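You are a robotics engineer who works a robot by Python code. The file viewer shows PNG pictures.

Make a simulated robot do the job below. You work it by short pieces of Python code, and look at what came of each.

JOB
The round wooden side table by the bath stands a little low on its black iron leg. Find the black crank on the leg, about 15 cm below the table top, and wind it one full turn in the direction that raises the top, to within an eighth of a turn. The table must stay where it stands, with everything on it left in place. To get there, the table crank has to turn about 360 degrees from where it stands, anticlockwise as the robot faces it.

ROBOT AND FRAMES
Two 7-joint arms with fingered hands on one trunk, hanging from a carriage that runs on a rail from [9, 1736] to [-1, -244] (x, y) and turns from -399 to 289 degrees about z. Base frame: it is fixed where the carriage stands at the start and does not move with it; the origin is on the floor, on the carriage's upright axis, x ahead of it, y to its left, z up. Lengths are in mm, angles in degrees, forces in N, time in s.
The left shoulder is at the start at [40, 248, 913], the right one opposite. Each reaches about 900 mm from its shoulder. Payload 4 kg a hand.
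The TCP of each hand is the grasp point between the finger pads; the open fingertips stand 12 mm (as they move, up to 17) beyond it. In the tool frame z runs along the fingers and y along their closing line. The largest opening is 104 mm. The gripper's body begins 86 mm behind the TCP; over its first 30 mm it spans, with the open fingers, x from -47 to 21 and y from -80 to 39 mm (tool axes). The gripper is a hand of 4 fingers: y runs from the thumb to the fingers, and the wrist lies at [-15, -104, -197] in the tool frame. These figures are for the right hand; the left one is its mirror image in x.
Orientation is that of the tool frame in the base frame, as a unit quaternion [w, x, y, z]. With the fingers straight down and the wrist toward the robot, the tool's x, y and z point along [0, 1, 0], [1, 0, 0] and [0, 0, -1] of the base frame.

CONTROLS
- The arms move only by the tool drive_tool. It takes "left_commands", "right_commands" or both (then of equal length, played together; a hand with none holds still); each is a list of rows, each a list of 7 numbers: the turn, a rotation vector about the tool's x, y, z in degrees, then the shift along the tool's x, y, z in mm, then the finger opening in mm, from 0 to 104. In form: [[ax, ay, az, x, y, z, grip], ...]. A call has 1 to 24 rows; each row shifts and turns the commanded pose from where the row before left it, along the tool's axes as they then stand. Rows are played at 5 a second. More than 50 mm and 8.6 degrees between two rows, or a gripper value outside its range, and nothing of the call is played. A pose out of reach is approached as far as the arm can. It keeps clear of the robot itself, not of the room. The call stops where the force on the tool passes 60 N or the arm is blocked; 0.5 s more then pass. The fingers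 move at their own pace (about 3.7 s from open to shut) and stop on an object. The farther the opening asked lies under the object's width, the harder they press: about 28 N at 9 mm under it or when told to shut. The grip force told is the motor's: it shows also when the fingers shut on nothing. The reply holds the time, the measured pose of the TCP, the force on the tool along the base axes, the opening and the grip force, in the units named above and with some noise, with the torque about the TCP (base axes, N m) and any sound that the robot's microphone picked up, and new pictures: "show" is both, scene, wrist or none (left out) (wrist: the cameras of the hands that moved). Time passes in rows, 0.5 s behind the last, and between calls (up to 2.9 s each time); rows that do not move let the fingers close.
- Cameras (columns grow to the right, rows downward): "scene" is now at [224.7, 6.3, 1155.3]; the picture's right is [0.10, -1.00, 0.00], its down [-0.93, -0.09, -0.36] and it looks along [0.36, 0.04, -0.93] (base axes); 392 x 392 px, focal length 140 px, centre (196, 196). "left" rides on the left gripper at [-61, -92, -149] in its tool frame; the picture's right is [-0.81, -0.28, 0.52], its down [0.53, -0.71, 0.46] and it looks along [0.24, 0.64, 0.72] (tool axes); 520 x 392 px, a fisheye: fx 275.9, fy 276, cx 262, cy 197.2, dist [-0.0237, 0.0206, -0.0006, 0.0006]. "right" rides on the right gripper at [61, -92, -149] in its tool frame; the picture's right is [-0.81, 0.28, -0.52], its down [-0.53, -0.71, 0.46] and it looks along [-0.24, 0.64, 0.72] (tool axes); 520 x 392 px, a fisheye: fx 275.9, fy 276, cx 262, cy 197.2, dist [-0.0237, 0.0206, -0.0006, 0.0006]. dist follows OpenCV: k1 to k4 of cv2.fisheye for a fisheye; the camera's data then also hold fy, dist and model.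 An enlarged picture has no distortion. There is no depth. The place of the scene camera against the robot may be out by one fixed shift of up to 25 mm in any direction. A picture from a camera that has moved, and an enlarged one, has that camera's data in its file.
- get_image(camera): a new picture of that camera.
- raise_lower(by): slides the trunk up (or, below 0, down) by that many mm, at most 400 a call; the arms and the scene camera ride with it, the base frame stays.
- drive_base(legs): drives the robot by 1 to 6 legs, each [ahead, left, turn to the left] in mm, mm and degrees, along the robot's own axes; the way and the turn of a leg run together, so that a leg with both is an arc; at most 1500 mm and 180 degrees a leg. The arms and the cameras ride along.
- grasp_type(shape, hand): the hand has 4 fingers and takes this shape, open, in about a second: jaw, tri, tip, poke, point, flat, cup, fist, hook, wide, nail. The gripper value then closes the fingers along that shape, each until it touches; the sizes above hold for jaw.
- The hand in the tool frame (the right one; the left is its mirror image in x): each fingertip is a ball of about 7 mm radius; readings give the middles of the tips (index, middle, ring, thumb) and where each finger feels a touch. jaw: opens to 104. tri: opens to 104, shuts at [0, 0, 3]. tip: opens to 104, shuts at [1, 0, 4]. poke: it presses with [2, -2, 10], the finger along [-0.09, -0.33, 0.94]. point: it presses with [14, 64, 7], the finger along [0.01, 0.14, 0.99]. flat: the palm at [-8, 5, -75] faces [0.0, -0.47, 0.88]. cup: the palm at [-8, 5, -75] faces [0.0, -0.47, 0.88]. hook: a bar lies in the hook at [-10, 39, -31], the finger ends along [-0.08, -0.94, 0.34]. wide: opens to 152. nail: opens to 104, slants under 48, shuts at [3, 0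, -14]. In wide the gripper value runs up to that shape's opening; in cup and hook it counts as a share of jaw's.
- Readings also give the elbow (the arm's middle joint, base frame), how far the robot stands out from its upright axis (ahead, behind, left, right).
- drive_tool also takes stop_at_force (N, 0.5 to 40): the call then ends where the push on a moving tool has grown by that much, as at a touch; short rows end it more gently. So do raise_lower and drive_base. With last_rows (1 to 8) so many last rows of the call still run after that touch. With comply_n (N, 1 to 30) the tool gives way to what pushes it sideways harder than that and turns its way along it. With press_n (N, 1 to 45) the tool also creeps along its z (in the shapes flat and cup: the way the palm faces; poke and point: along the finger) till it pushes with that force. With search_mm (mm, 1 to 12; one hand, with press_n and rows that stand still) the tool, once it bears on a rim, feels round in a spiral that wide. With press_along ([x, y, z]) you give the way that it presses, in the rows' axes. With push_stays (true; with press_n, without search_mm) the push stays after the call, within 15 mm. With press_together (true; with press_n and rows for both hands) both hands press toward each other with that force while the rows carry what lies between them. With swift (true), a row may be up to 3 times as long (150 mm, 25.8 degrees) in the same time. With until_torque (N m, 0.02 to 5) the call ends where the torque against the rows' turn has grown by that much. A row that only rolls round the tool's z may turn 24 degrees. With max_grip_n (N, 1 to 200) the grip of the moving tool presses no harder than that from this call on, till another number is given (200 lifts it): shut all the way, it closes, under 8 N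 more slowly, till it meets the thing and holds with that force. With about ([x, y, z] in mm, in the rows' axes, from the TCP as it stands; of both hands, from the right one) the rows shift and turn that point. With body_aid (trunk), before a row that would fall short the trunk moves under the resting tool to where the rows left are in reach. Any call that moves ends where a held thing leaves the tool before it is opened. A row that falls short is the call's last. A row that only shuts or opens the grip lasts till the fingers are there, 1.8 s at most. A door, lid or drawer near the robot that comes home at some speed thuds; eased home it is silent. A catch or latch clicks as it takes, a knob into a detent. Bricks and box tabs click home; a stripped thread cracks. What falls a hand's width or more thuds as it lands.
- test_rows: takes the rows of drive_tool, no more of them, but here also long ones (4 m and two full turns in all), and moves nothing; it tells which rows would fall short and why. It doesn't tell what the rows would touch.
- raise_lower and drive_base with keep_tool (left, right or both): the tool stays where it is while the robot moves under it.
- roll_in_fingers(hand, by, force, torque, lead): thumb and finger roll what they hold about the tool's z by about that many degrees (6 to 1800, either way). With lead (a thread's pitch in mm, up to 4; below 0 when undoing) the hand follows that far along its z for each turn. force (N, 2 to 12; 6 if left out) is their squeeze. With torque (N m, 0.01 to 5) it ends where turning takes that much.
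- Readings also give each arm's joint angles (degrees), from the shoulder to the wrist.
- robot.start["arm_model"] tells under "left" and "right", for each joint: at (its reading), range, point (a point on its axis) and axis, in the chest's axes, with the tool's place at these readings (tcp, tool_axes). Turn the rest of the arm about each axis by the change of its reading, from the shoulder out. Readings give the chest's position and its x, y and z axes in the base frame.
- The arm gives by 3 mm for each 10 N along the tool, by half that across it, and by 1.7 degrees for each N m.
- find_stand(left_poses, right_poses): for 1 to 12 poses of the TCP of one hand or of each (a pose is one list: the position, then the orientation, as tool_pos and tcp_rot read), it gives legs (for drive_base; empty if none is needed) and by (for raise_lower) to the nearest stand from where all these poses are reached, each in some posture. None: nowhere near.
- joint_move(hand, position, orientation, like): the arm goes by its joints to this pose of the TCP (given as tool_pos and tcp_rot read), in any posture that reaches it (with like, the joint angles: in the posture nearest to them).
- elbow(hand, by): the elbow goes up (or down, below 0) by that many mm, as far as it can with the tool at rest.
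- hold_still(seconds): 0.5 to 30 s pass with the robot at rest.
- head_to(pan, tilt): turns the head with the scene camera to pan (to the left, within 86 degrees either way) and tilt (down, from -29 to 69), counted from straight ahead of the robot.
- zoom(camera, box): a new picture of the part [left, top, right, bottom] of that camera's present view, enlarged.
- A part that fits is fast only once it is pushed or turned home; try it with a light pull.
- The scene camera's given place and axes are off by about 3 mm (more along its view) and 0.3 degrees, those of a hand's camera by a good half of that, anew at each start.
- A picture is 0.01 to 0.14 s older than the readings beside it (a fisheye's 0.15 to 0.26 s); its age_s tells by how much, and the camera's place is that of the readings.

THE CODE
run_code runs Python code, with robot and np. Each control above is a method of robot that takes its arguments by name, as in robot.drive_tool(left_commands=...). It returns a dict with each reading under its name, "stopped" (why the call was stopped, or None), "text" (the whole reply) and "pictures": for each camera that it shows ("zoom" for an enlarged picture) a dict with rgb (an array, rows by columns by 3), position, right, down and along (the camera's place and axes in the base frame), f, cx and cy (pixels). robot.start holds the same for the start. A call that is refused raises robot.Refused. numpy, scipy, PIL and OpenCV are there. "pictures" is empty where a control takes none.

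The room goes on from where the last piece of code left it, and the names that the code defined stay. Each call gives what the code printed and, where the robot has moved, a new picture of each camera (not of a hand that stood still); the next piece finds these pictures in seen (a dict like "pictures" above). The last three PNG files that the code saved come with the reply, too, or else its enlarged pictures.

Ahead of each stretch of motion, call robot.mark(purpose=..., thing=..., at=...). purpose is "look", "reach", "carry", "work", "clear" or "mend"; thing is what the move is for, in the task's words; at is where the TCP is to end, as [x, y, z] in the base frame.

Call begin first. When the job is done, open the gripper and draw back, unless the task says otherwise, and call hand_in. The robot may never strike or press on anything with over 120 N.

Request:
begin()

```text
The code runs in /workdir/runs/start0.
clock: 0.0
left_tool_pos: [456.4, 50.7, 410.8]
left_tcp_rot: [0.0, 0.707, 0.707, 0.0]
left_contact_force: [0.9, 1.8, 0.4]
left_moment: [0.0, 0.03, -0.03]
left_width: 103.6
left_finger_force: 0.0
left_shape: jaw
left_fingertips: [[-6.0, 58.1, 3.1], [11.0, 58.7, 3.7], [28.5, 60.1, -0.6], [-0.4, -59.1, 1.8]]
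left_joint angles: [7.1, 15.4, -44.4, 102.2, -11.2, -70.8, 49.2]
left_elbow: [102.6, 311.4, 597.9]
right_tool_pos: [528.7, -389.2, 461.5]
right_tcp_rot: [0.0, 0.707, 0.707, 0.0]
right_contact_force: [0.2, 0.7, 0.4]
right_moment: [-0.02, 0.0, -0.02]
right_width: 103.9
right_finger_force: 0.2
right_shape: jaw
right_fingertips: [[6.1, 58.7, 3.2], [-11.2, 58.7, 3.3], [-28.0, 59.1, 0.4], [0.0, -58.8, 1.6]]
right_joint angles: [1.4, 41.3, -8.6, 98.8, 32.2, -56.3, 14.7]
right_elbow: [75.2, -460.0, 668.5]
trunk travel left (down, up): [-35.0, 728.0]
robot x, y, heading: [-1.2, -0.9, 0.1]
stands out: [605.0, 94.0, 387.0, 535.0]
chest position: [0.5, 1.0, 914.0]
chest axes: [[1.0, 0.0, 0.0], [0.0, 1.0, 0.0], [0.0, 0.0, 1.0]]
head pan, tilt: [5.6, 68.8]
at 0 s; pictures: scene, right, left
```

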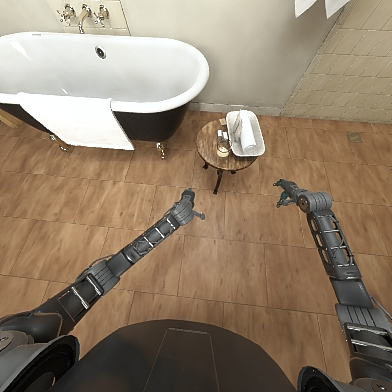

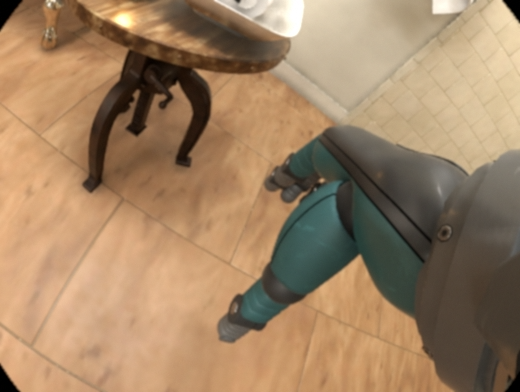

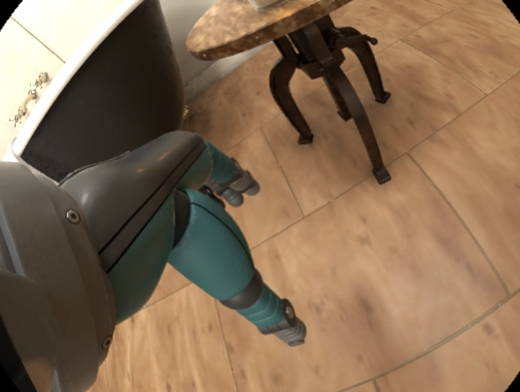

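```python
from PIL import Image
import json
print(robot.start.keys())
print(robot.start['arm_model'])
for k,p in robot.start['pictures'].items():
    print(k,{a:b for a,b in p.items() if a!='rgb'})
zr=robot.zoom(camera='right',box=[100,30,220,150])['pictures']['zoom']
zl=robot.zoom(camera='left',box=[280,0,400,120])['pictures']['zoom']
zs=robot.zoom(camera='scene',box=[180,100,280,200])['pictures']['zoom']
for n,z in (('zr',zr),('zl',zl),('zs',zs)):
    print(n,{a:b for a,b in z.items() if a!='rgb'},z['rgb'].shape)
    Image.fromarray(z['rgb']).save(n+'.png')
```

```text
dict_keys(['stopped', 'text', 'clock', 'left_tool_pos', 'left_tcp_rot', 'left_contact_force', 'left_moment', 'left_width', 'left_finger_force', 'left_shape', 'left_fingertips', 'left_joint angles', 'left_elbow', 'right_tool_pos', 'right_tcp_rot', 'right_contact_force', 'right_moment', 'right_width', 'right_finger_force', 'right_shape', 'right_fingertips', 'right_joint angles', 'right_elbow', 'trunk travel left (down, up)', 'robot x, y, heading', 'stands out', 'chest position', 'chest axes', 'head pan, tilt', 'pictures', 'arm_model'])
{'left': {'at': [7.12, 15.44, -44.38, 102.23, -11.19, -70.81, 49.23], 'range': [[-66.0, 170.0], [-23.0, 147.0], [-147.0, 147.0], [2.0, 144.0], [-164.0, 164.0], [-115.0, 115.0], [-172.0, 172.0]], 'point': [[40.0, 176.5, 0.0], [40.0, 248.3, 0.0], [51.6, 274.2, -93.1], [101.3, 313.9, -313.3], [187.3, 237.1, -330.4], [352.3, 66.1, -304.5], [385.4, 66.1, -348.4]], 'axis': [[0.0, -1.0, 0.0], [0.9923, 0.0, 0.124], [-0.1195, -0.2662, 0.9565], [-0.6704, -0.689, -0.2755], [-0.6904, 0.7152, -0.1087], [-0.6049, -0.6531, -0.4556], [-0.6017, 0.0001, 0.7987]], 'slides': [False, False, False, False, False, False, False], 'tcp': [456.7, 51.1, -501.7], 'tool_axes': [[0.0, 1.0, -0.0001], [1.0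, 0.0, -0.0001], [-0.0001, -0.0001, -1.0]]}, 'right': {'at': [1.35, 41.34, -8.58, 98.78, 32.25, -56.26, 14.73], 'range': [[-66.0, 170.0], [-23.0, 147.0], [-147.0, 147.0], [2.0, 144.0], [-164.0, 164.0], [-115.0, 115.0], [-172.0, 172.0]], 'point': [[40.0, -176.5, 0.0], [40.0, -248.3, 0.0], [41.7, -312.6, -73.0], [76.2, -459.2, -245.8], [191.2, -454.9, -264.5], [424.7, -404.4, -254.9], [457.8, -404.4, -298.8]], 'axis': [[0.0, -1.0, 0.0], [-0.9997, 0.0, -0.0236], [0.0177, -0.6606, -0.7505], [0.1337, -0.7424, 0.6565], [0.9766, 0.2115, 0.0402], [0.2031, -0.9671, 0.1533], [0.6017, -0.0002, -0.7987]], 'slides': [False, False, False, False, False, False, False], 'tcp': [529.1, -389.4, -452.1], 'tool_axes': [[-0.0001, 1.0, -0.0004], [1.0, 0.0001, -0.0001], [-0.0001, -0.0004, -1.0]]}}
scene {'position': array([ 224.7,    6.3, 1155.3]), 'right': array([ 0.0971, -0.9953,  0.    ]), 'down': array([-0.9276, -0.0905, -0.3624]), 'along': array([ 0.3607,  0.0352, -0.932 ]), 'f': 140.4, 'cx': 196.0, 'cy': 196.0, 'age_s': 0.025}
right {'position': array([ 437.9, -328.3,  612. ]), 'right': array([ 0.2756, -0.8102,  0.5174]), 'down': array([-0.7129, -0.5333, -0.4553]), 'along': array([ 0.6448, -0.2433, -0.7246]), 'f': 275.9, 'cx': 262.0, 'cy': 197.2, 'fy': 276.0, 'dist': array([-0.0237,  0.0206, -0.0006,  0.0006]), 'model': 'fisheye', 'age_s': 0.177}
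left {'position': array([364.9, -10.4, 561.7]), 'right': array([-0.2749, -0.811 , -0.5166]), 'down': array([-0.7138,  0.532 , -0.4554]), 'along': array([ 0.6442,  0.2436, -0.7251]), 'f': 275.9, 'cx': 262.0, 'cy': 197.2, 'fy': 276.0, 'dist': array([-0.0237,  0.0206, -0.0006,  0.0006]), 'model': 'fisheye', 'age_s': 0.176}
zr {'position': array([ 437.9, -328.3,  612. ]), 'right': array([ 0.2756, -0.8102,  0.5174]), 'down': array([-0.7129, -0.5333, -0.4553]), 'along': array([ 0.6448, -0.2433, -0.7246]), 'f': 810.1, 'cx': 642.9, 'cy': 660.8, 'age_s': 0.177} (520, 520, 3)
zl {'position': array([364.9, -10.4, 561.7]), 'right': array([-0.2749, -0.811 , -0.5166]), 'down': array([-0.7138,  0.532 , -0.4554]), 'along': array([ 0.6442,  0.2436, -0.7251]), 'f': 745.6, 'cx': -22.7, 'cy': 734.9, 'age_s': 0.176} (520, 520, 3)
zs {'position': array([ 224.7,    6.3, 1155.3]), 'right': array([ 0.0971, -0.9953,  0.    ]), 'down': array([-0.9276, -0.0905, -0.3624]), 'along': array([ 0.3607,  0.0352, -0.932 ]), 'f': 550.3, 'cx': 62.7, 'cy': 376.3, 'age_s': 0.025} (392, 392, 3)
at 0 s; pictures: zr.png, zl.png, zs.png
```

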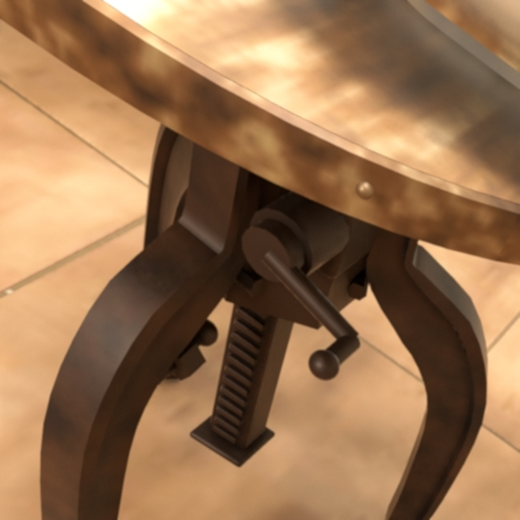

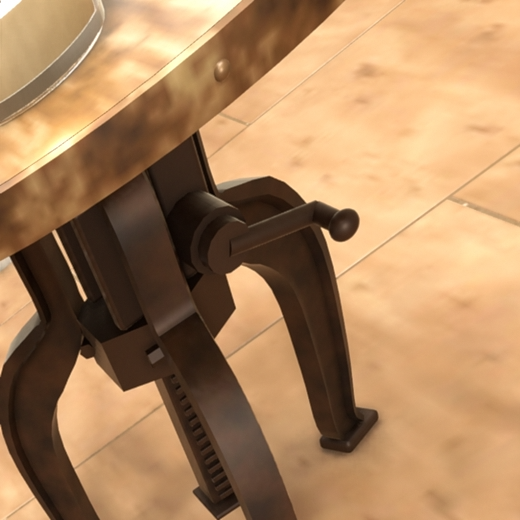

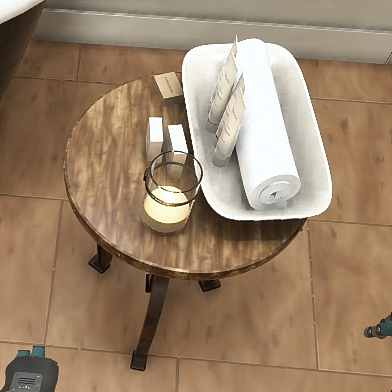

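```python
zr2=robot.zoom(camera='right',box=[130,55,195,120])['pictures']['zoom']
zl2=robot.zoom(camera='left',box=[320,15,385,80])['pictures']['zoom']
def sv(z,n,g=0.6,s=2):
    a=(255*(z['rgb']/255.)**g).astype(np.uint8)
    im=Image.fromarray(a); im=im.resize((im.width*s,im.height*s),Image.BICUBIC); im.save(n+'.png')
for n,z in (('zr2',zr2),('zl2',zl2)):
    print(n,{a:b for a,b in z.items() if a!='rgb'},z['rgb'].shape)
    sv(z,n)
```

```text
zr2 {'position': array([ 437.9, -328.3,  612. ]), 'right': array([ 0.2756, -0.8102,  0.5174]), 'down': array([-0.7129, -0.5333, -0.4553]), 'along': array([ 0.6448, -0.2433, -0.7246]), 'f': 1561.3, 'cx': 913.9, 'cy': 979.0, 'age_s': 0.177} (520, 520, 3)
zl2 {'position': array([364.9, -10.4, 561.7]), 'right': array([-0.2749, -0.811 , -0.5166]), 'down': array([-0.7138,  0.532 , -0.4554]), 'along': array([ 0.6442,  0.2436, -0.7251]), 'f': 1317.3, 'cx': -272.1, 'cy': 1128.5, 'age_s': 0.176} (520, 520, 3)
at 0 s; pictures: zr2.png, zl2.png
```

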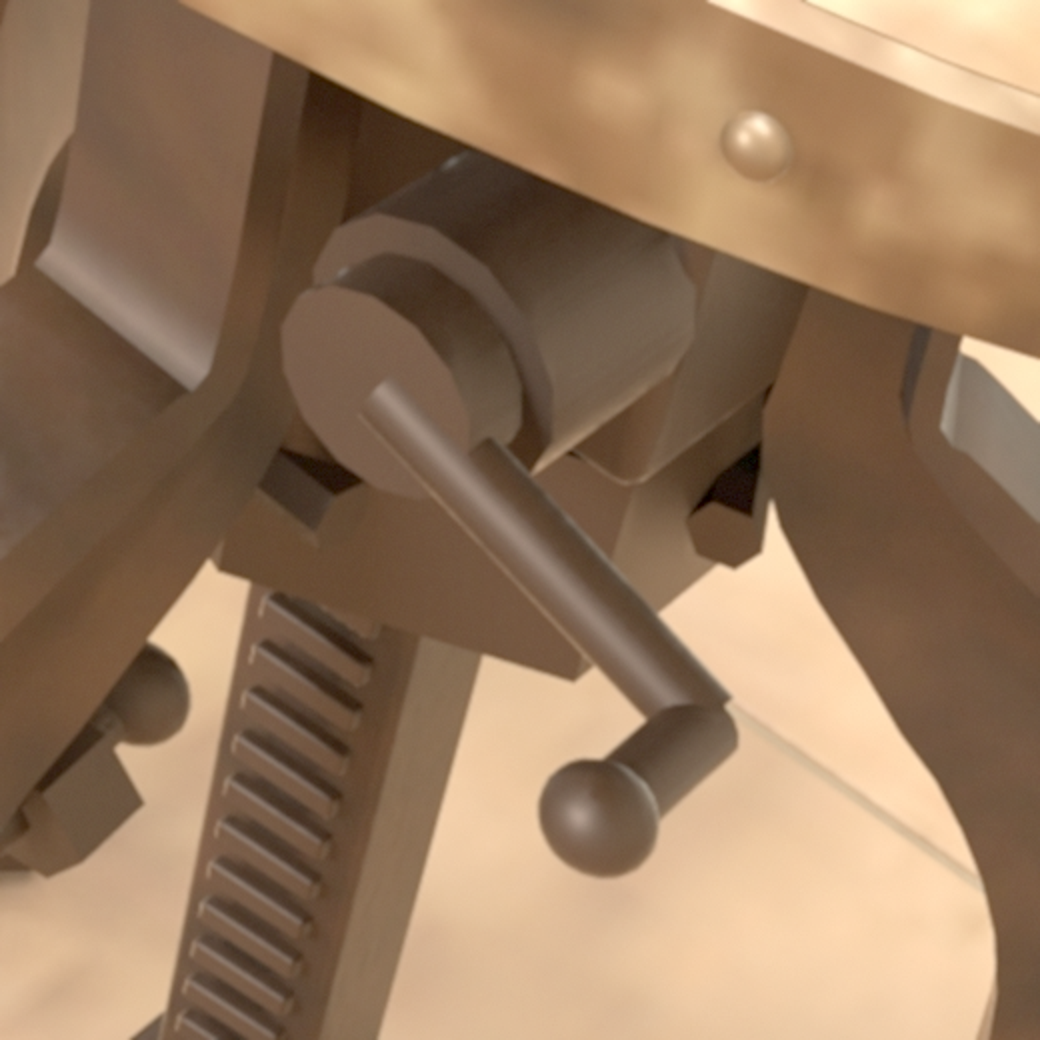

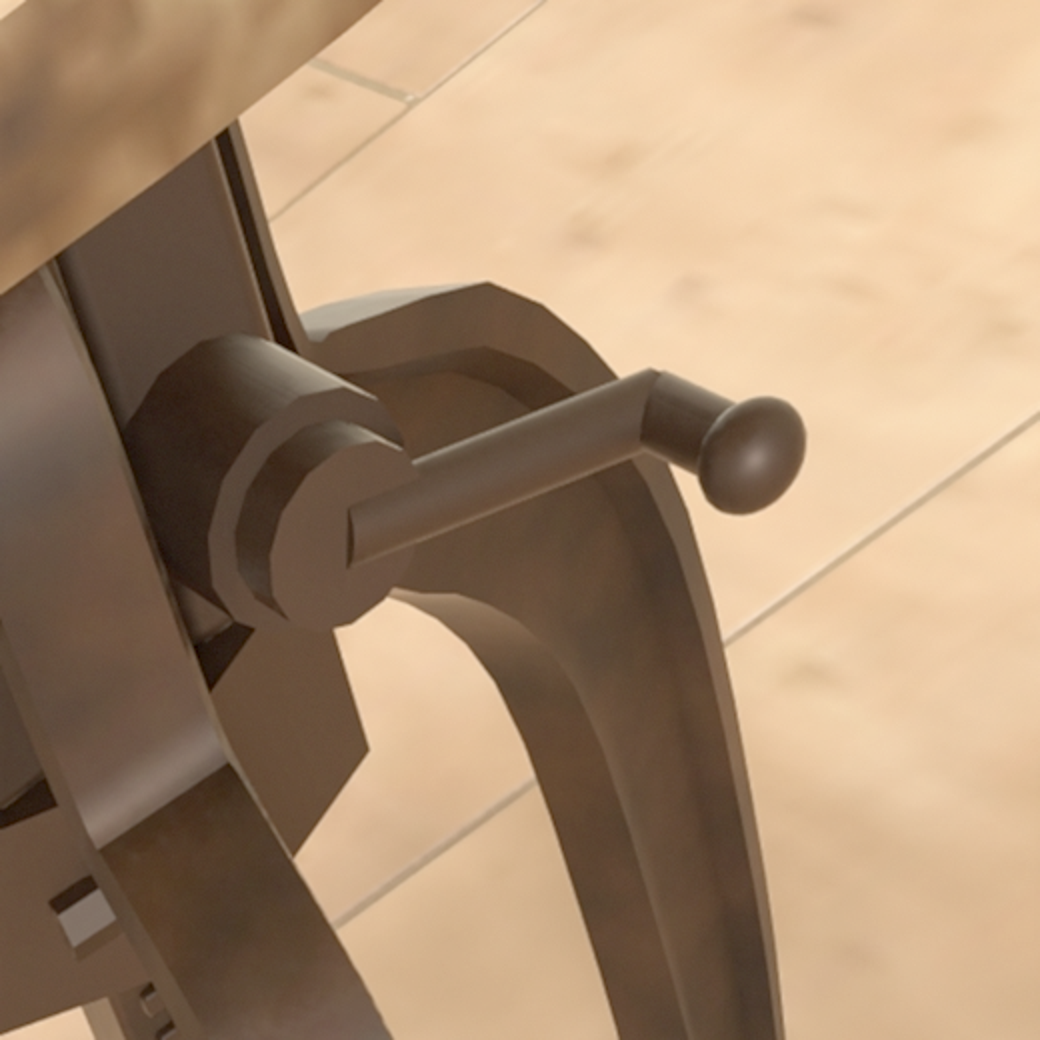

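```python
np.set_printoptions(precision=2,suppress=True)
def ray(z,u,v,s=1):
    u=(u)/s; v=(v)/s
    d=z['along']+z['right']*(u-z['cx'])/z['f']+z['down']*(v-z['cy'])/z['f']
    return np.array(z['position'],float),d/np.linalg.norm(d)
def tri(*rs):
    A=np.zeros((3,3));b=np.zeros(3)
    for o,d in rs:
        M=np.eye(3)-np.outer(d,d);A+=M;b+=M@o
    p=np.linalg.solve(A,b)
    return p,[float(np.linalg.norm(np.cross(p-o,d))) for o,d in rs]
def proj(z,p,s=1):
    q=np.array(p)-z['position']
    return np.array([z['cx']+z['f']*(q@z['right'])/(q@z['along']),z['cy']+z['f']*(q@z['down'])/(q@z['along'])])*s
pts={'knob':((598,817),(752,455)),'hub':((376,391),(342,534)),'elb':((700,725),(655,410)),'armroot_top':((387,380),(351,507)),'armroot_bot':((361,411),(349,567)),
'legcorner':((198,390),(226,762)),'legcorner2':((38,264),(98,850)),'hexcorner':((576,680),(369,750))}
P={}
for k,(a,b) in pts.items():
    P[k],e=tri(ray(zr2,*a,2),ray(zl2,*b,2));print(k,P[k],e)
print('rivet',tri(ray(zr,365,189),ray(zl,222,70)))
print('rack bottom',tri(ray(zr,240,467),ray(zl,219,518)))
zr3=robot.zoom(camera='right',box=[60,0,310,200])['pictures']['zoom']
zl3=robot.zoom(camera='left',box=[180,0,410,200])['pictures']['zoom']
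sv(zr3,'zr3',0.7);sv(zl3,'zl3',0.7)
```

```text
knob [ 764.72 -217.35  296.49] [2.194452556425014, 2.194452556424918]
hub [ 789.83 -166.88  313.09] [1.9086995250404684, 1.9086995250404841]
elb [ 790.92 -217.45  296.53] [2.3537433609041973, 2.3537433609041774]
armroot_top [ 788.2  -168.65  316.9 ] [1.996908815794473, 1.996908815794695]
armroot_bot [ 789.02 -165.93  308.85] [2.474120240426908, 2.47412024042672]
legcorner [ 796.94 -141.17  288.86] [2.2690655885105664, 2.269065588510662]
legcorner2 [ 798.65 -117.32  289.29] [2.334533721478106, 2.3345337214781177]
hexcorner [ 844.8  -180.71  241.69] [2.3148995732741486, 2.3148995732740696]
rivet (array([ 804.95, -196.5 ,  375.78]), [5.1651984316175765, 5.165198431617449])
rack bottom (array([ 897.72, -133.63,   25.83]), [3.63266379170591, 3.6326637917059856])
at 0 s; pictures: zr3.png, zl3.png
```

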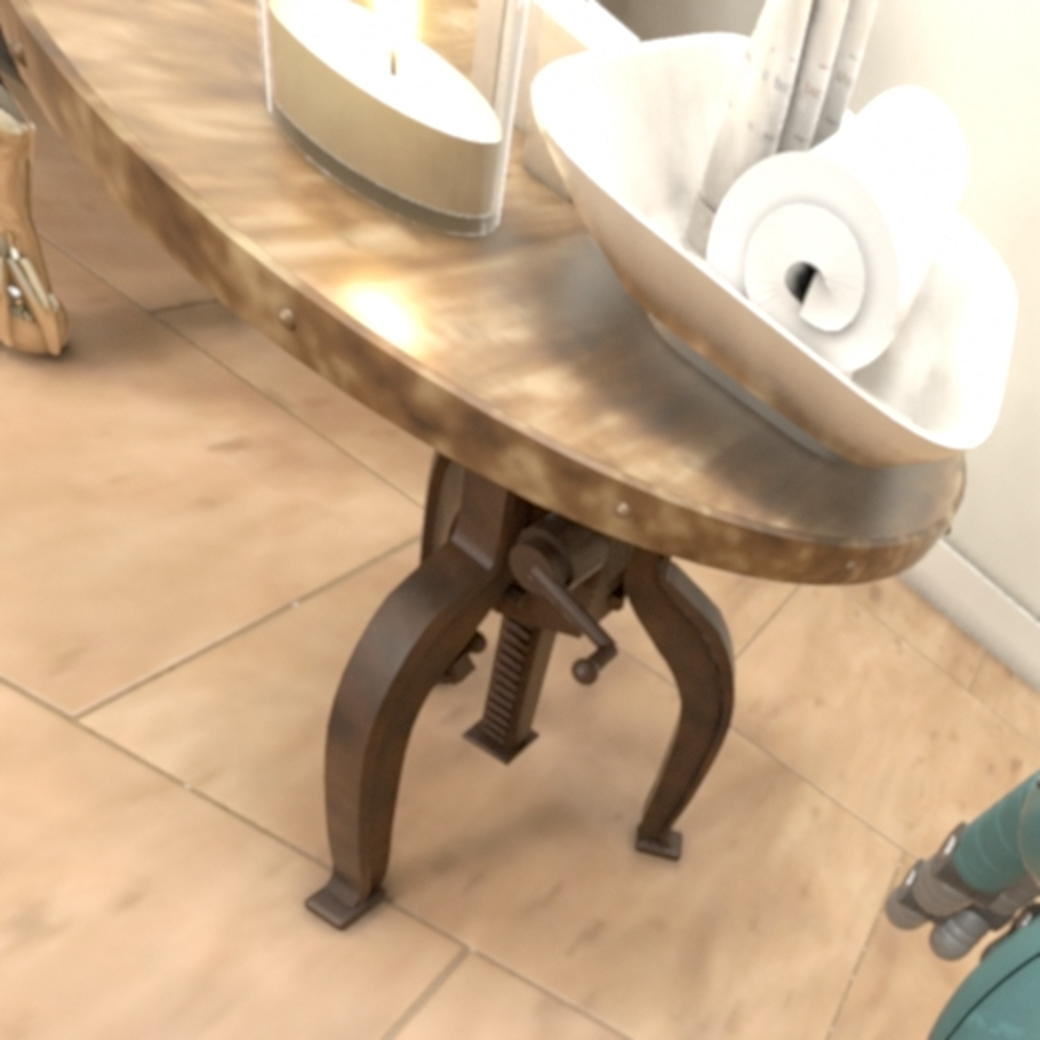

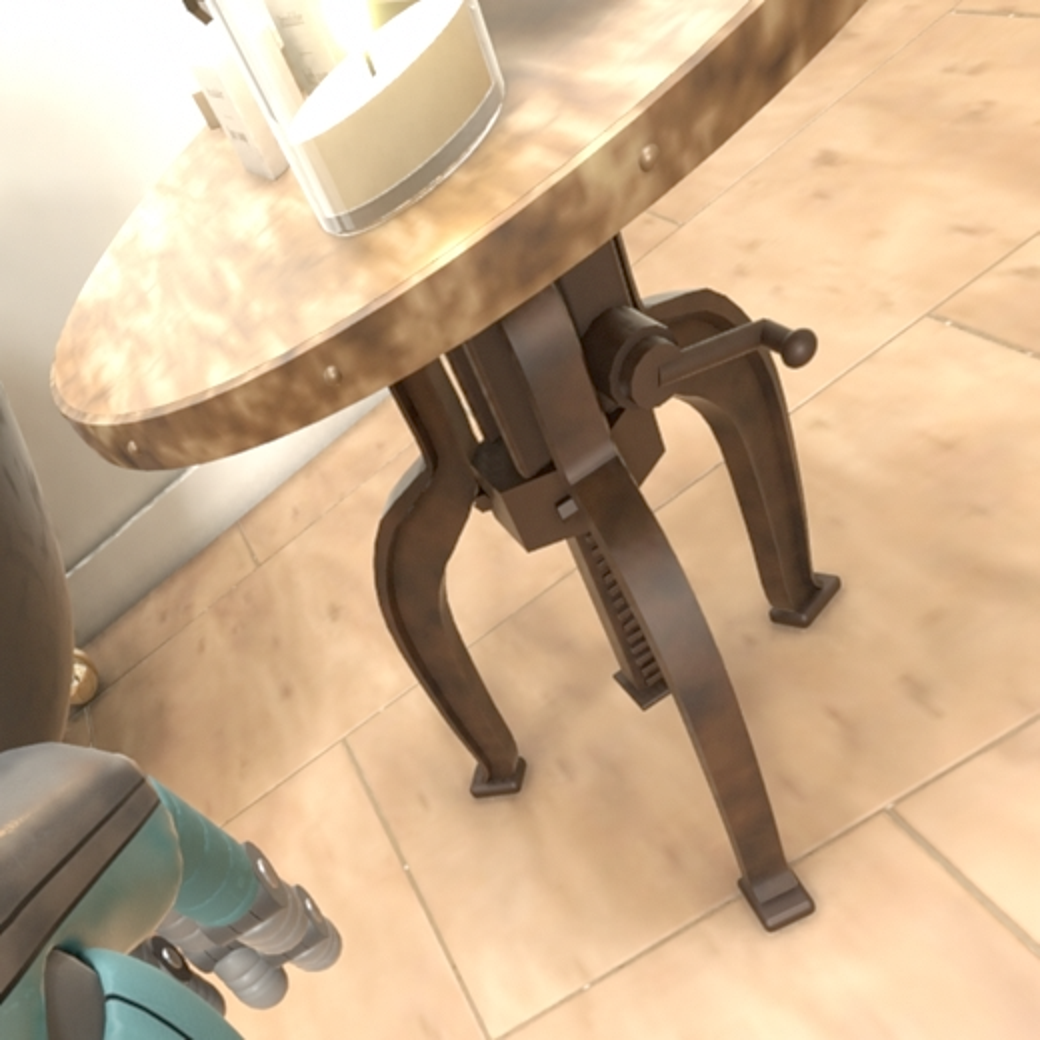

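```python
print('rivet',tri(ray(zr3,287,317,2),ray(zl3,648,157,2)))
print('rivet2',tri(ray(zr3,19,52,2),ray(zl3,332,375,2)))
zr4=robot.zoom(camera='right',box=[70,60,210,200])['pictures']['zoom']
zl4=robot.zoom(camera='left',box=[270,45,410,185])['pictures']['zoom']
sv(zr4,'zr4',0.6);sv(zl4,'zl4',0.6)
zs2=robot.zoom(camera='scene',box=[190,130,260,200])['pictures']['zoom']; sv(zs2,'zs2',0.7,2)
```

```text
rivet (array([ 669.57, -136.48,  439.29]), [2.3278482498081665, 2.327848249808081])
rivet2 (array([696.39, -36.86, 439.57]), [2.0374424892828533, 2.0374424892826464])
at 0 s; pictures: zr4.png, zl4.png, zs2.png
```

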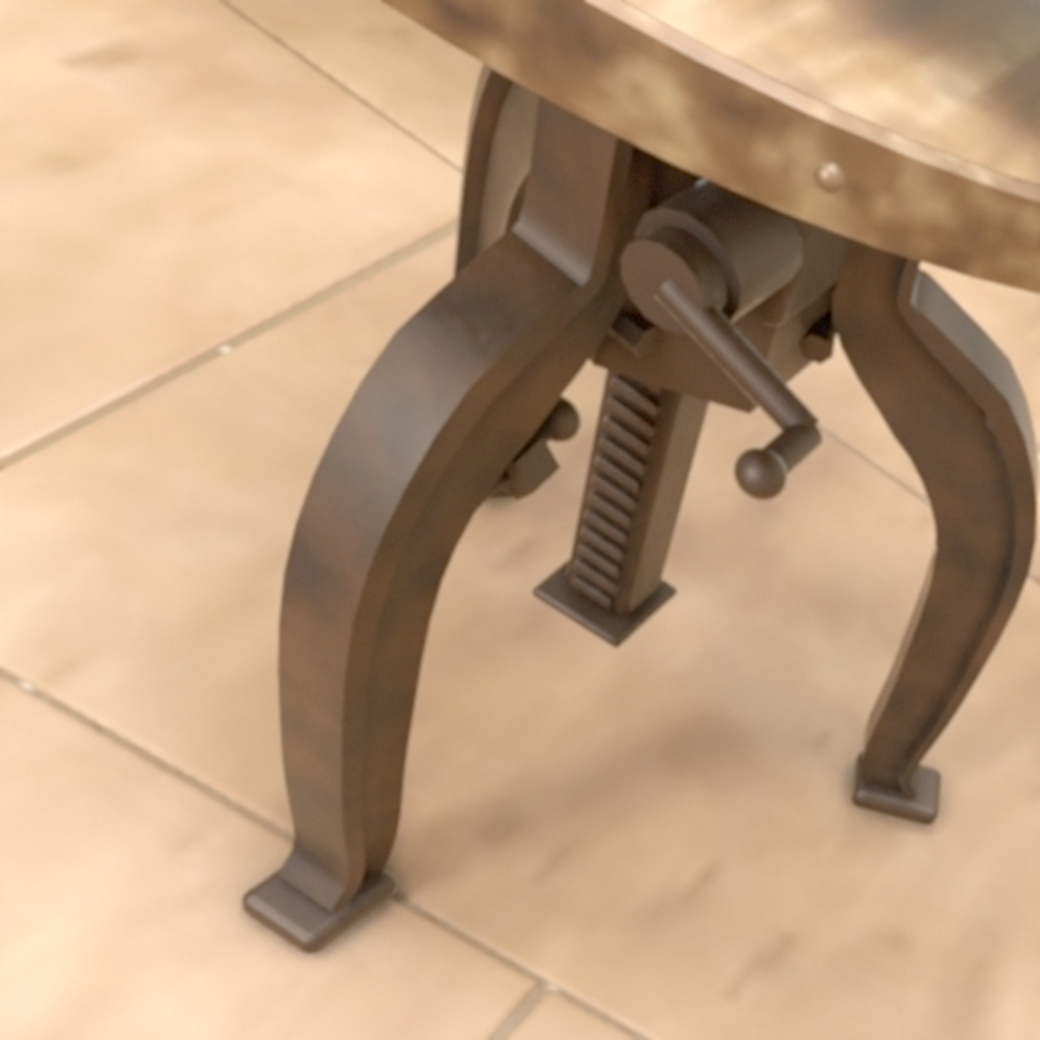

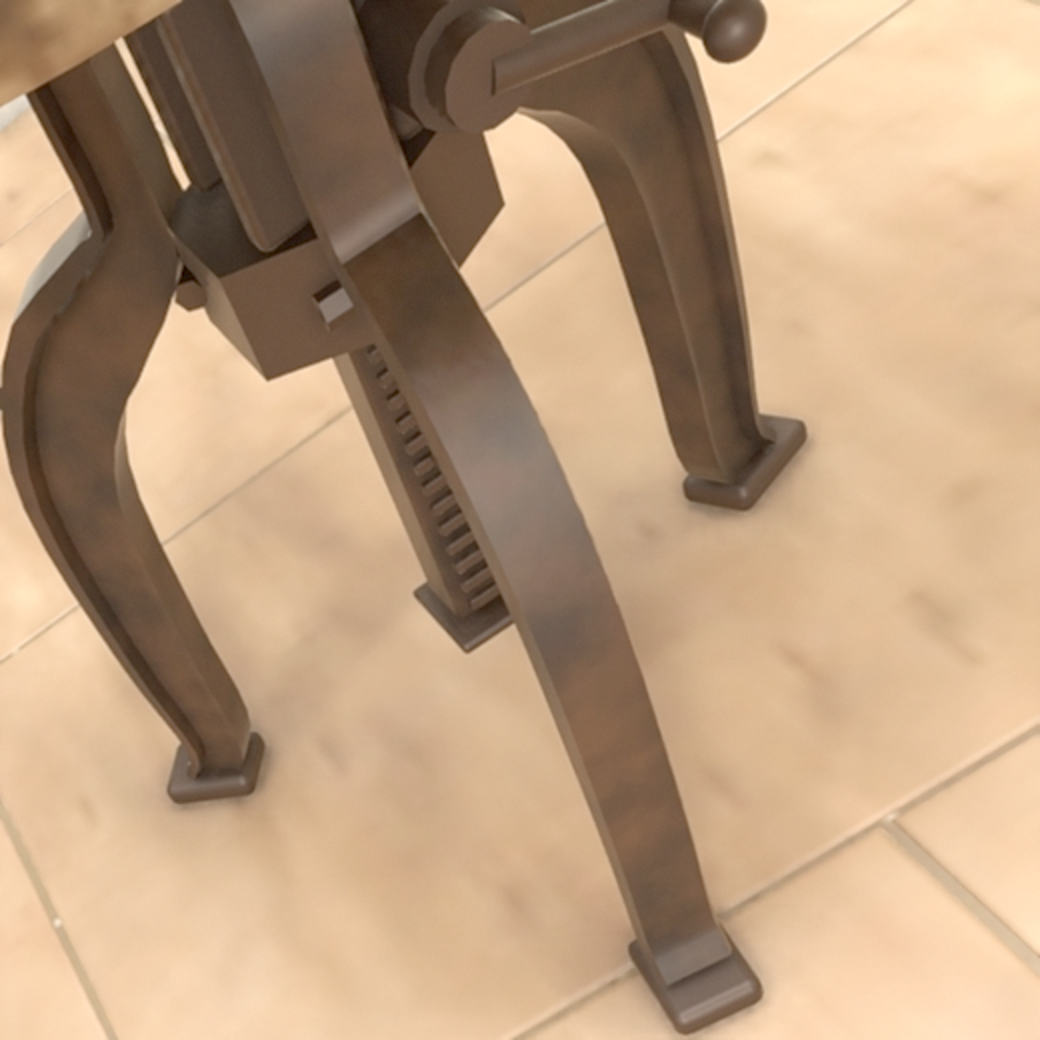

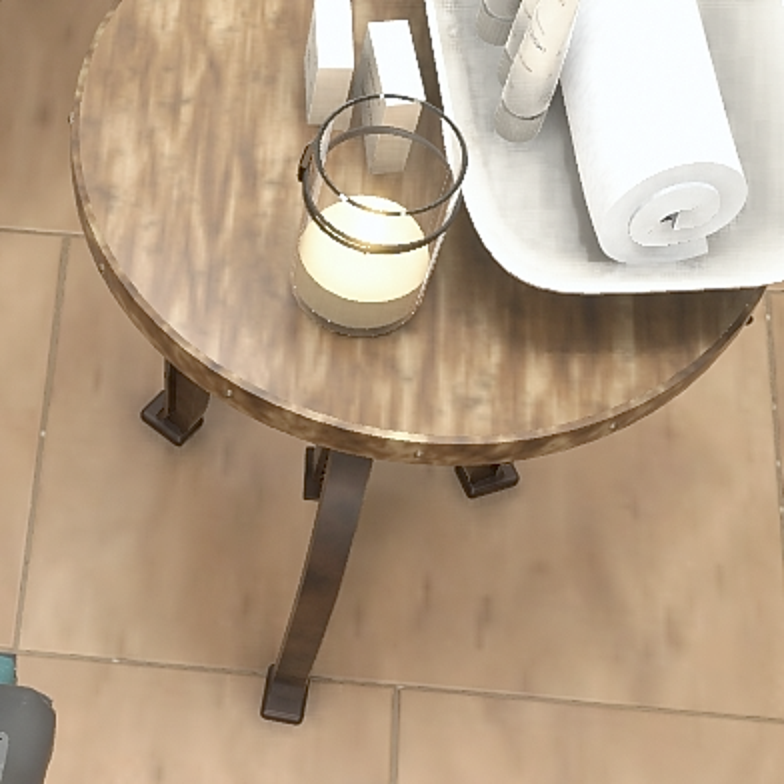

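```python
pts={'footL':((246,900),(684,1022)),'footR':((309,940),(759,988)),'toeL':((280,875),(668,985)),'toeR':((331,909),(731,955)),'kneeL':((513,231),(343,264)),'kneeR':((581,287),(421,212)),'rackL':((535,592),(468,648)),'tile':((548,987),(890,820)),'rfoot':((857,797),(688,488)),'rfoot2':((932,815),(803,432))}
for k,(a,b) in pts.items():
    P[k],e=tri(ray(zr4,*a,2),ray(zl4,*b,2));print(k,P[k],e)
def onplane(r,p0,n):
    o,d=r; return o+d*((p0-o)@n)/(d@n)
dl=(P['kneeL']+P['kneeR']-P['toeL']-P['toeR'])/2; print(dl,np.degrees(np.arctan2(dl[1],dl[0])))
n=np.array([-dl[1],dl[0],0]);n/=np.linalg.norm(n)
print('right edge (right cam)')
for uv in [(618,140),(600,240),(581,287),(530,335),(487,375),(440,435),(405,490),(380,545),(360,600),(347,680),(343,780),(350,870)]:
    print(uv,onplane(ray(zr4,*uv,2),P['kneeR'],n))
print('left edge (right cam)')
for uv in [(540,100),(513,231),(450,282),(398,332),(350,400),(320,460),(297,525),(282,600),(280,700),(295,840)]:
    print(uv,onplane(ray(zr4,*uv,2),P['kneeL'],n))
# rim
for uv in [(623,509),(852,568),(287,317),(19,52)]:
    print(uv,onplane(ray(zr3,*uv,2),np.array([0,0,439.4]),np.array([0,0,1.])))
for uv in [(131,447),(332,375),(648,157)]:
    print(uv,onplane(ray(zl3,*uv,2),np.array([0,0,439.4]),np.array([0,0,1.])))
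for uv in [(300,280),(277,350)]:
    print(uv,onplane(ray(zr3,*uv,2),np.array([671,0,0]),np.array([1,0,0.])))
# sizes
d=np.linalg.norm(P['knob']-zr2['position'])
def ang(z,a,b,s=2): return np.arccos(ray(z,*a,s)[1]@ray(z,*b,s)[1])
print('knob dia',d*ang(zr2,(539,815),(658,819)),d*ang(zr2,(596,759),(602,877)),'stem',d*ang(zr2,(630,735),(690,790)))
```

```text
footL [ 696.8  -103.95    7.02] [1.9393118437036136, 1.9393118437036405]
footR [ 693.82 -131.43    7.27] [2.76165739305563, 2.761657393055352]
toeL [ 710.77 -107.23   12.25] [1.7801301410668129, 1.780130141066949]
toeR [ 707.42 -130.55   13.88] [2.249173123203179, 2.249173123202999]
kneeL [ 798.24 -117.52  289.43] [2.178452340186485, 2.1784523401866527]
kneeR [ 795.43 -141.23  289.26] [2.1024738774557887, 2.102473877455851]
rackL [ 843.08 -118.37   88.97] [1.9910438109821713, 1.9910438109820052]
tile [ 733.66 -209.09   -4.84] [1.838920382994986, 1.8389203829951024]
rfoot [ 933.51 -258.84  -10.06] [9.153076683466386, 9.153076683466594]
rfoot2 [ 927.1  -301.21    1.29] [3.158604205453346, 3.158604205453562]
[ 87.74 -10.48 276.28] -6.813350210667581
right edge (right cam)
(618, 140) [ 800.73 -141.86  340.19]
(600, 240) [ 800.52 -141.83  307.03]
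(581, 287) [ 795.62 -141.25  291.81]
(530, 335) [ 776.54 -138.97  281.53]
(487, 375) [ 760.81 -137.09  273.25]
(440, 435) [ 744.55 -135.15  257.71]
(405, 490) [ 732.67 -133.73  241.68]
(380, 545) [ 724.33 -132.73  222.96]
(360, 600) [ 717.55 -131.92  202.16]
(347, 680) [ 713.37 -131.42  164.77]
(343, 780) [ 712.66 -131.34  106.46]
(350, 870) [ 716.97 -131.85   38.05]
left edge (right cam)
(540, 100) [ 802.87 -118.07  333.85]
(513, 231) [ 798.52 -117.55  292.  ]
(450, 282) [ 775.43 -114.79  282.05]
(398, 332) [ 757.22 -112.62  271.18]
(350, 400) [ 740.91 -110.67  253.  ]
(320, 460) [ 730.63 -109.44  234.46]
(297, 525) [ 722.41 -108.46  211.66]
(282, 600) [ 716.46 -107.75  180.87]
(280, 700) [ 714.51 -107.52  129.53]
(295, 840) [ 719.04 -108.06   33.  ]
(623, 509) [ 699.97 -234.71  439.4 ]
(852, 568) [ 772.21 -310.18  439.4 ]
(287, 317) [ 673.2  -133.82  439.4 ]
(19, 52) [700.19 -32.96 439.4 ]
(131, 447) [766.84  35.8  439.4 ]
(332, 375) [691.18 -36.93 439.4 ]
(648, 157) [ 663.33 -134.84  439.4 ]
(300, 280) [ 671.   -140.2   454.38]
(277, 350) [ 671.   -131.78  428.55]
knob dia 14.669438791389624 14.665619082824358 stem 9.478690558363496
at 0 s; pictures: none, as the robot has not moved
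```

```python
h1=robot.zoom(camera='scene',box=[265,160,345,240])['pictures']['zoom']; sv(h1,'h1',0.7,2)
h2=robot.zoom(camera='scene',box=[150,175,220,245])['pictures']['zoom']; sv(h2,'h2',0.7,2)
h3=robot.zoom(camera='scene',box=[0,0,392,392])['pictures']['zoom']; sv(h3,'h3',0.8,3)
```

```text
at 0 s; pictures: h1.png, h2.png, h3.png
```

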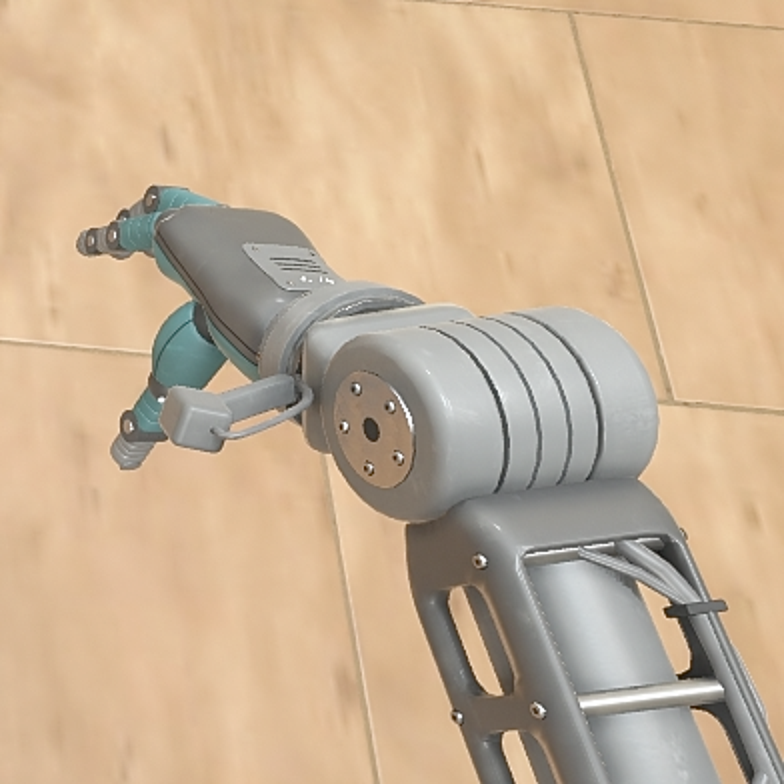

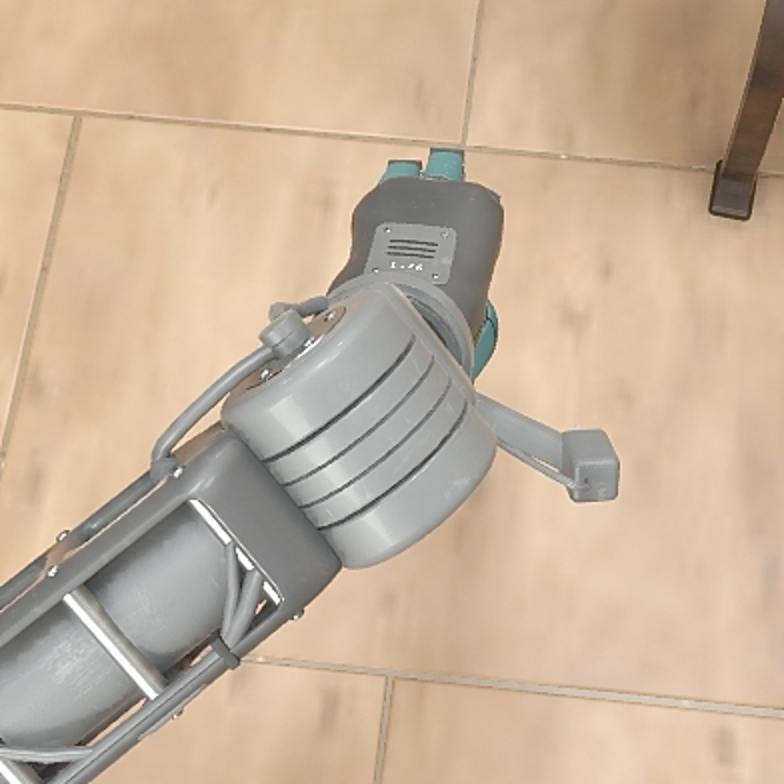

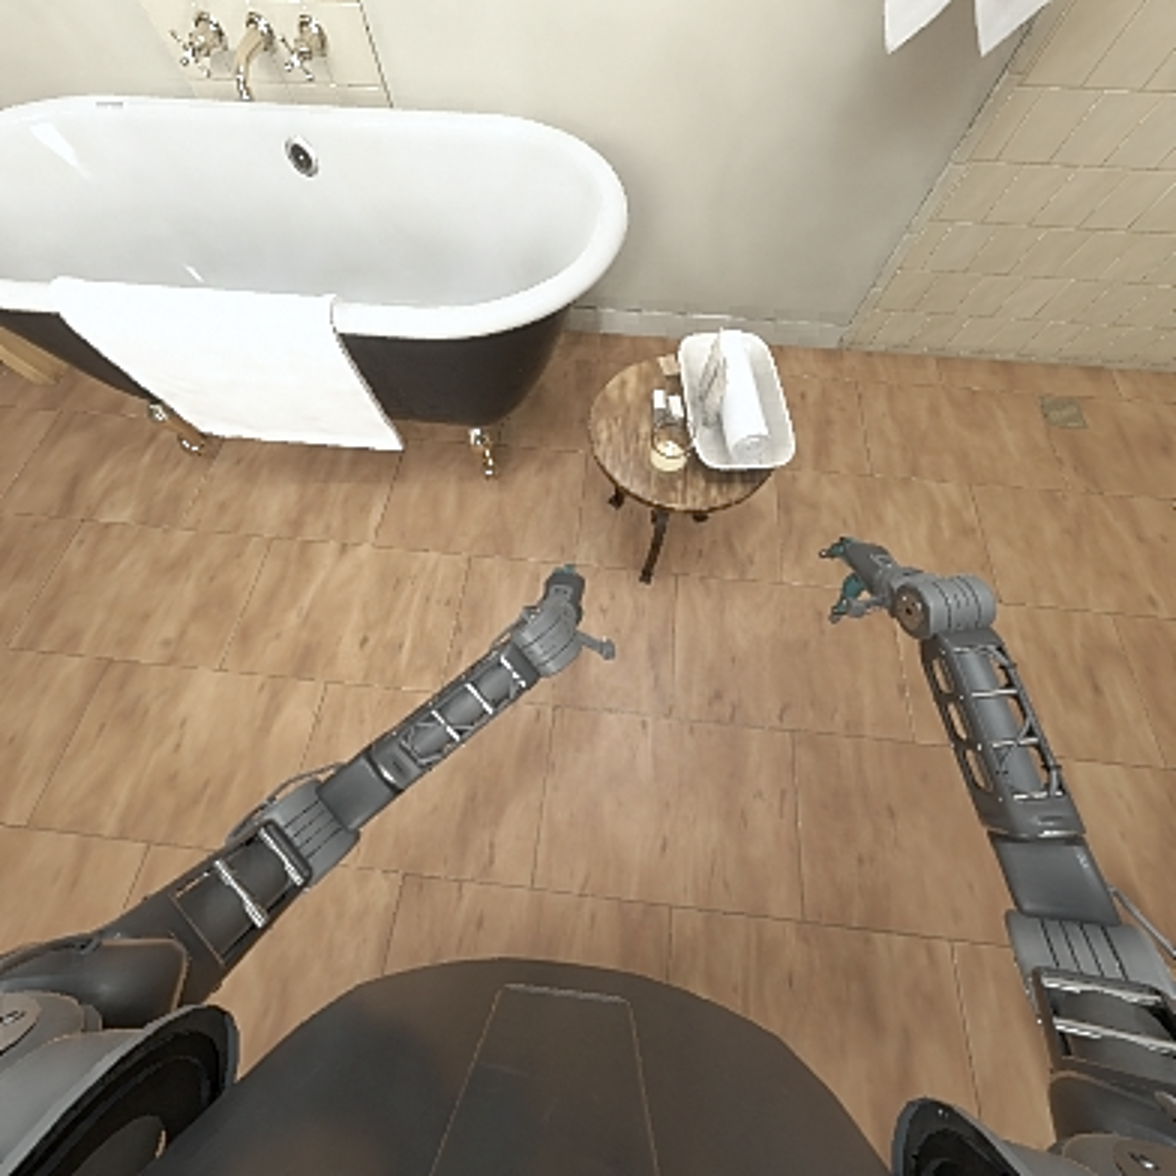

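```python
from scipy.spatial.transform import Rotation as Rot
from scipy.optimize import least_squares, minimize
import cv2
def Rq(q): return Rot.from_quat([q[1],q[2],q[3],q[0]]).as_matrix()
def qR(R):
    q=Rot.from_matrix(R).as_quat(); return [float(q[3]),float(q[0]),float(q[1]),float(q[2])]
def linedist(r,p,d):
    o,e=r; n=np.cross(e,d); n/=np.linalg.norm(n); return abs((p-o)@n)
def model(x):
    H=x[:3]; yaw=np.radians(x[3]); a=np.array([np.cos(yaw),np.sin(yaw),0]); l=np.array([-a[1],a[0],0]); up=np.array([0,0,1.])
    th=np.radians(x[4]); e=-l*np.cos(th)+up*np.sin(th)
    return H,a,l,e
obsR=dict(face=[(282,340),(288,312),(310,290),(345,285),(382,297),(420,328),(452,374),(468,420),(415,497),(375,487),(330,447),(300,405),(286,368)],
  arm=[(440,503),(640,710),(500,444),(720,686)],stem=[(612,752),(645,722),(665,816),(730,757)],ball=[(539,815),(658,819),(596,759),(602,877)])
obsL=dict(face=[(271,570),(278,600),(300,624),(330,628),(360,616),(388,594),(410,560),(410,458),(380,441),(345,449),(310,476),(283,522)],
  arm=[(425,460),(640,372),(425,536),(630,458)],stem=[(670,375),(725,400),(650,452),(692,472)],ball=[])
def res(x,yawprior=0):
    H,a,l,e=model(x); R,ua,ub,rh,ra,rs=x[5:11]; r=[]
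    for z,ob,kn,sg in ((zr2,obsR,(598,817),1),(zl2,obsL,(752,455),-1)):
        z=dict(z); z['position']=z['position']+sg*x[11]*np.array([0.6,0.1,0.79])
        for uv in ob['face']: r.append(np.linalg.norm(onplane(ray(z,*uv,2),H,a)-H)-rh)
        for uv in ob['arm']: r.append(linedist(ray(z,*uv,2),H+a*ua,e)-ra)
        for uv in ob['stem']: r.append(linedist(ray(z,*uv,2),H+e*R,a)-rs)
        o,d=ray(z,*kn,2); r+=list(np.cross(H+e*R+a*ub-o,d))
    r.append(yawprior*(x[3]+6.8))
    return np.array(r)
x0=np.array([789.8,-166.9,313.1,-6.8,-17.4,55.6,3,-19,15,5,4.7,0])
for yp in (0,1):
    s=least_squares(res,x0,args=(yp,));print(s.x,np.sqrt(np.mean(s.fun**2)))
xc=s.x
h4=robot.zoom(camera='right',box=[200,110,440,350])['pictures']['zoom']; sv(h4,'h4',0.7,2)
```

```text
[ 788.54 -167.24  313.33   -0.13  -18.17   52.91    2.72  -24.18   12.9
    5.28    4.83   -2.35] 0.2070171764452937
[ 788.54 -167.17  313.23   -4.39  -17.52   53.55    4.47  -20.74   12.99
    5.3     4.7    -2.4 ] 0.6104820055280282
at 0 s; pictures: h4.png
```

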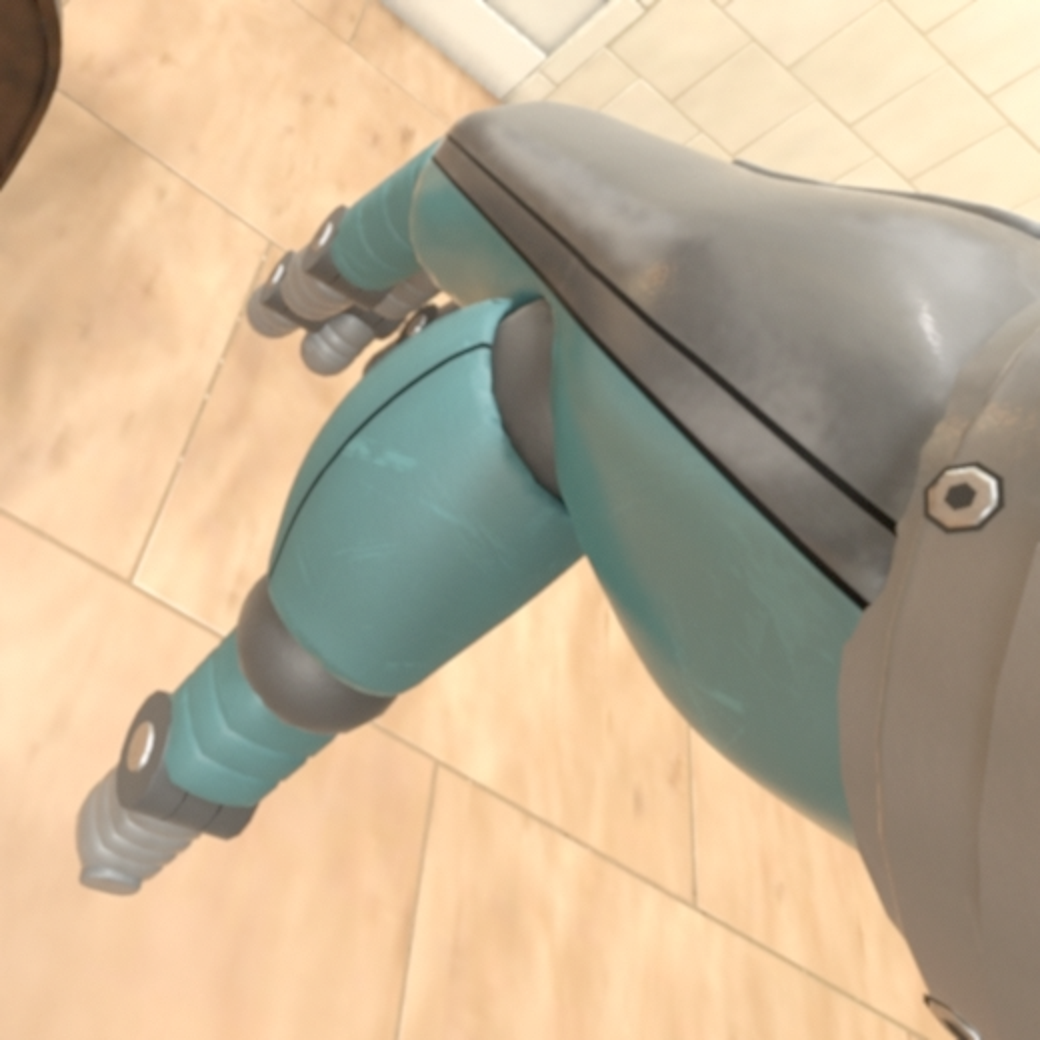

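```python
s=least_squares(res,x0,args=(0,)); xc=s.x
H=xc[:3].copy(); Rc=xc[5]; th0=xc[4]
S=robot.start
Rr=Rq(S['right_tcp_rot']); pr=np.array(S['right_tool_pos'])
def toolray(z,uv,s,R,p):
    o,d=ray(z,*uv,s); return R.T@(o-p),R.T@d
for nm,a,b in [('idx tip',(272,312),(88,242)),('DIP cap',(279,273),(91,240)),('PIP cap',(326,236),(112,236)),('th tip',(120,850),(126,455)),('th IP cap',(142,742),(128,425)),('th MCP',(315,650),(175,388))]:
    p,e=tri(toolray(h4,a,2,Rr,pr),toolray(h1,b,2,Rr,pr)); print(nm,p,e)
for nm,a,xx in [('idx tip',(272,312),6),('DIP cap',(279,273),14.5),('PIP cap',(326,236),16),('th tip',(120,850),0),('th IP cap',(142,742),9),('th MCP',(315,650),2),('knuckle',(450,140),22)]:
    print(nm,onplane(toolray(h4,a,2,Rr,pr),np.array([xx,0,0]),np.array([1.,0,0])))
for t in S['right_fingertips']+[[61,-92,-149],[-15,-104,-197]]:
    print(t,proj(h1,pr+Rr@np.array(t),2),proj(h4,pr+Rr@np.array(t),2))
AM=S['arm_model']
def fk(hand,q):
    m=AM[hand]; R=np.eye(3); t=np.zeros(3); pts=[]
    for i in range(7):
        p=np.array(m['point'][i]); pts.append(R@p+t)
        Ri=Rot.from_rotvec(np.array(m['axis'][i])*np.radians(q[i]-m['at'][i])).as_matrix()
        t=R@(p-Ri@p)+t; R=R@Ri
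    return R@np.array(m['tcp'])+t, R@np.array(m['tool_axes']).T, np.array(pts)
print(fk('left',S['left_joint angles']))
print(fk('left',[0,0,0,0,0,0,0]))
```

```text
idx tip [-1.93 78.19 14.82] [2.942131522393146, 2.942131522393184]
DIP cap [ 8.13 68.17 -6.91] [2.495514933011858, 2.4955149330118407]
PIP cap [ 10.07  58.93 -31.26] [1.9835103506324103, 1.9835103506324099]
th tip [ 12.41 -63.91 -30.09] [1.5291950113307984, 1.52919501133079]
th IP cap [ 21.58 -56.25 -49.62] [2.0543410981555685, 2.0543410981555765]
th MCP [-13.84 -24.43 -27.77] [2.746322667463371, 2.746322667463349]
idx tip [ 6.   61.31  0.72]
DIP cap [ 14.5   53.45 -18.25]
PIP cap [ 16.    45.33 -40.76]
th tip [  0.   -59.1   -2.63]
th IP cap [  9.   -48.44 -19.15]
th MCP [  2.   -37.55 -49.67]
knuckle [ 22.    20.63 -87.2 ]
[6.1, 58.7, 3.2] [ 82.45 265.58] [263.31 324.13]
[-11.2, 58.7, 3.3] [113.87 268.4 ] [319.44 362.29]
[-28.0, 59.1, 0.4] [147.35 268.23] [379.73 391.73]
[0.0, -58.8, 1.6] [118.57 467.71] [109.4  849.57]
[61, -92, -149] [173.42 427.44] [-3519.32  5052.45]
[-15, -104, -197] [454.62 436.48] [-2914.36  -750.56]
(array([ 456.41,   50.73, -501.96]), array([[ 0.,  1., -0.],
       [ 1., -0., -0.],
       [-0., -0., -1.]]), array([[  40.  ,  176.5 ,    0.  ],
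       [  40.  ,  248.3 ,    0.  ],
       [  51.57,  274.13,  -93.12],
       [ 101.19,  313.67, -313.37],
       [ 187.15,  236.84, -330.52],
       [ 352.13,   65.8 , -304.7 ],
       [ 385.2 ,   65.78, -348.62]]))
(array([   4.72,  233.24, -896.25]), array([[-0. ,  0.8, -0.6],
       [ 1. ,  0. , -0. ],
       [-0. , -0.6, -0.8]]), array([[  40.  ,  176.5 ,    0.  ],
       [  40.  ,  248.3 ,    0.  ],
       [  39.97,  248.29,  -97.33],
       [  70.78,  248.29, -324.45],
       [  40.07,  248.31, -436.9 ],
       [  40.01,  248.22, -675.93],
       [  40.02,  248.23, -730.91]]))
at 0 s; pictures: none, as the robot has not moved
```

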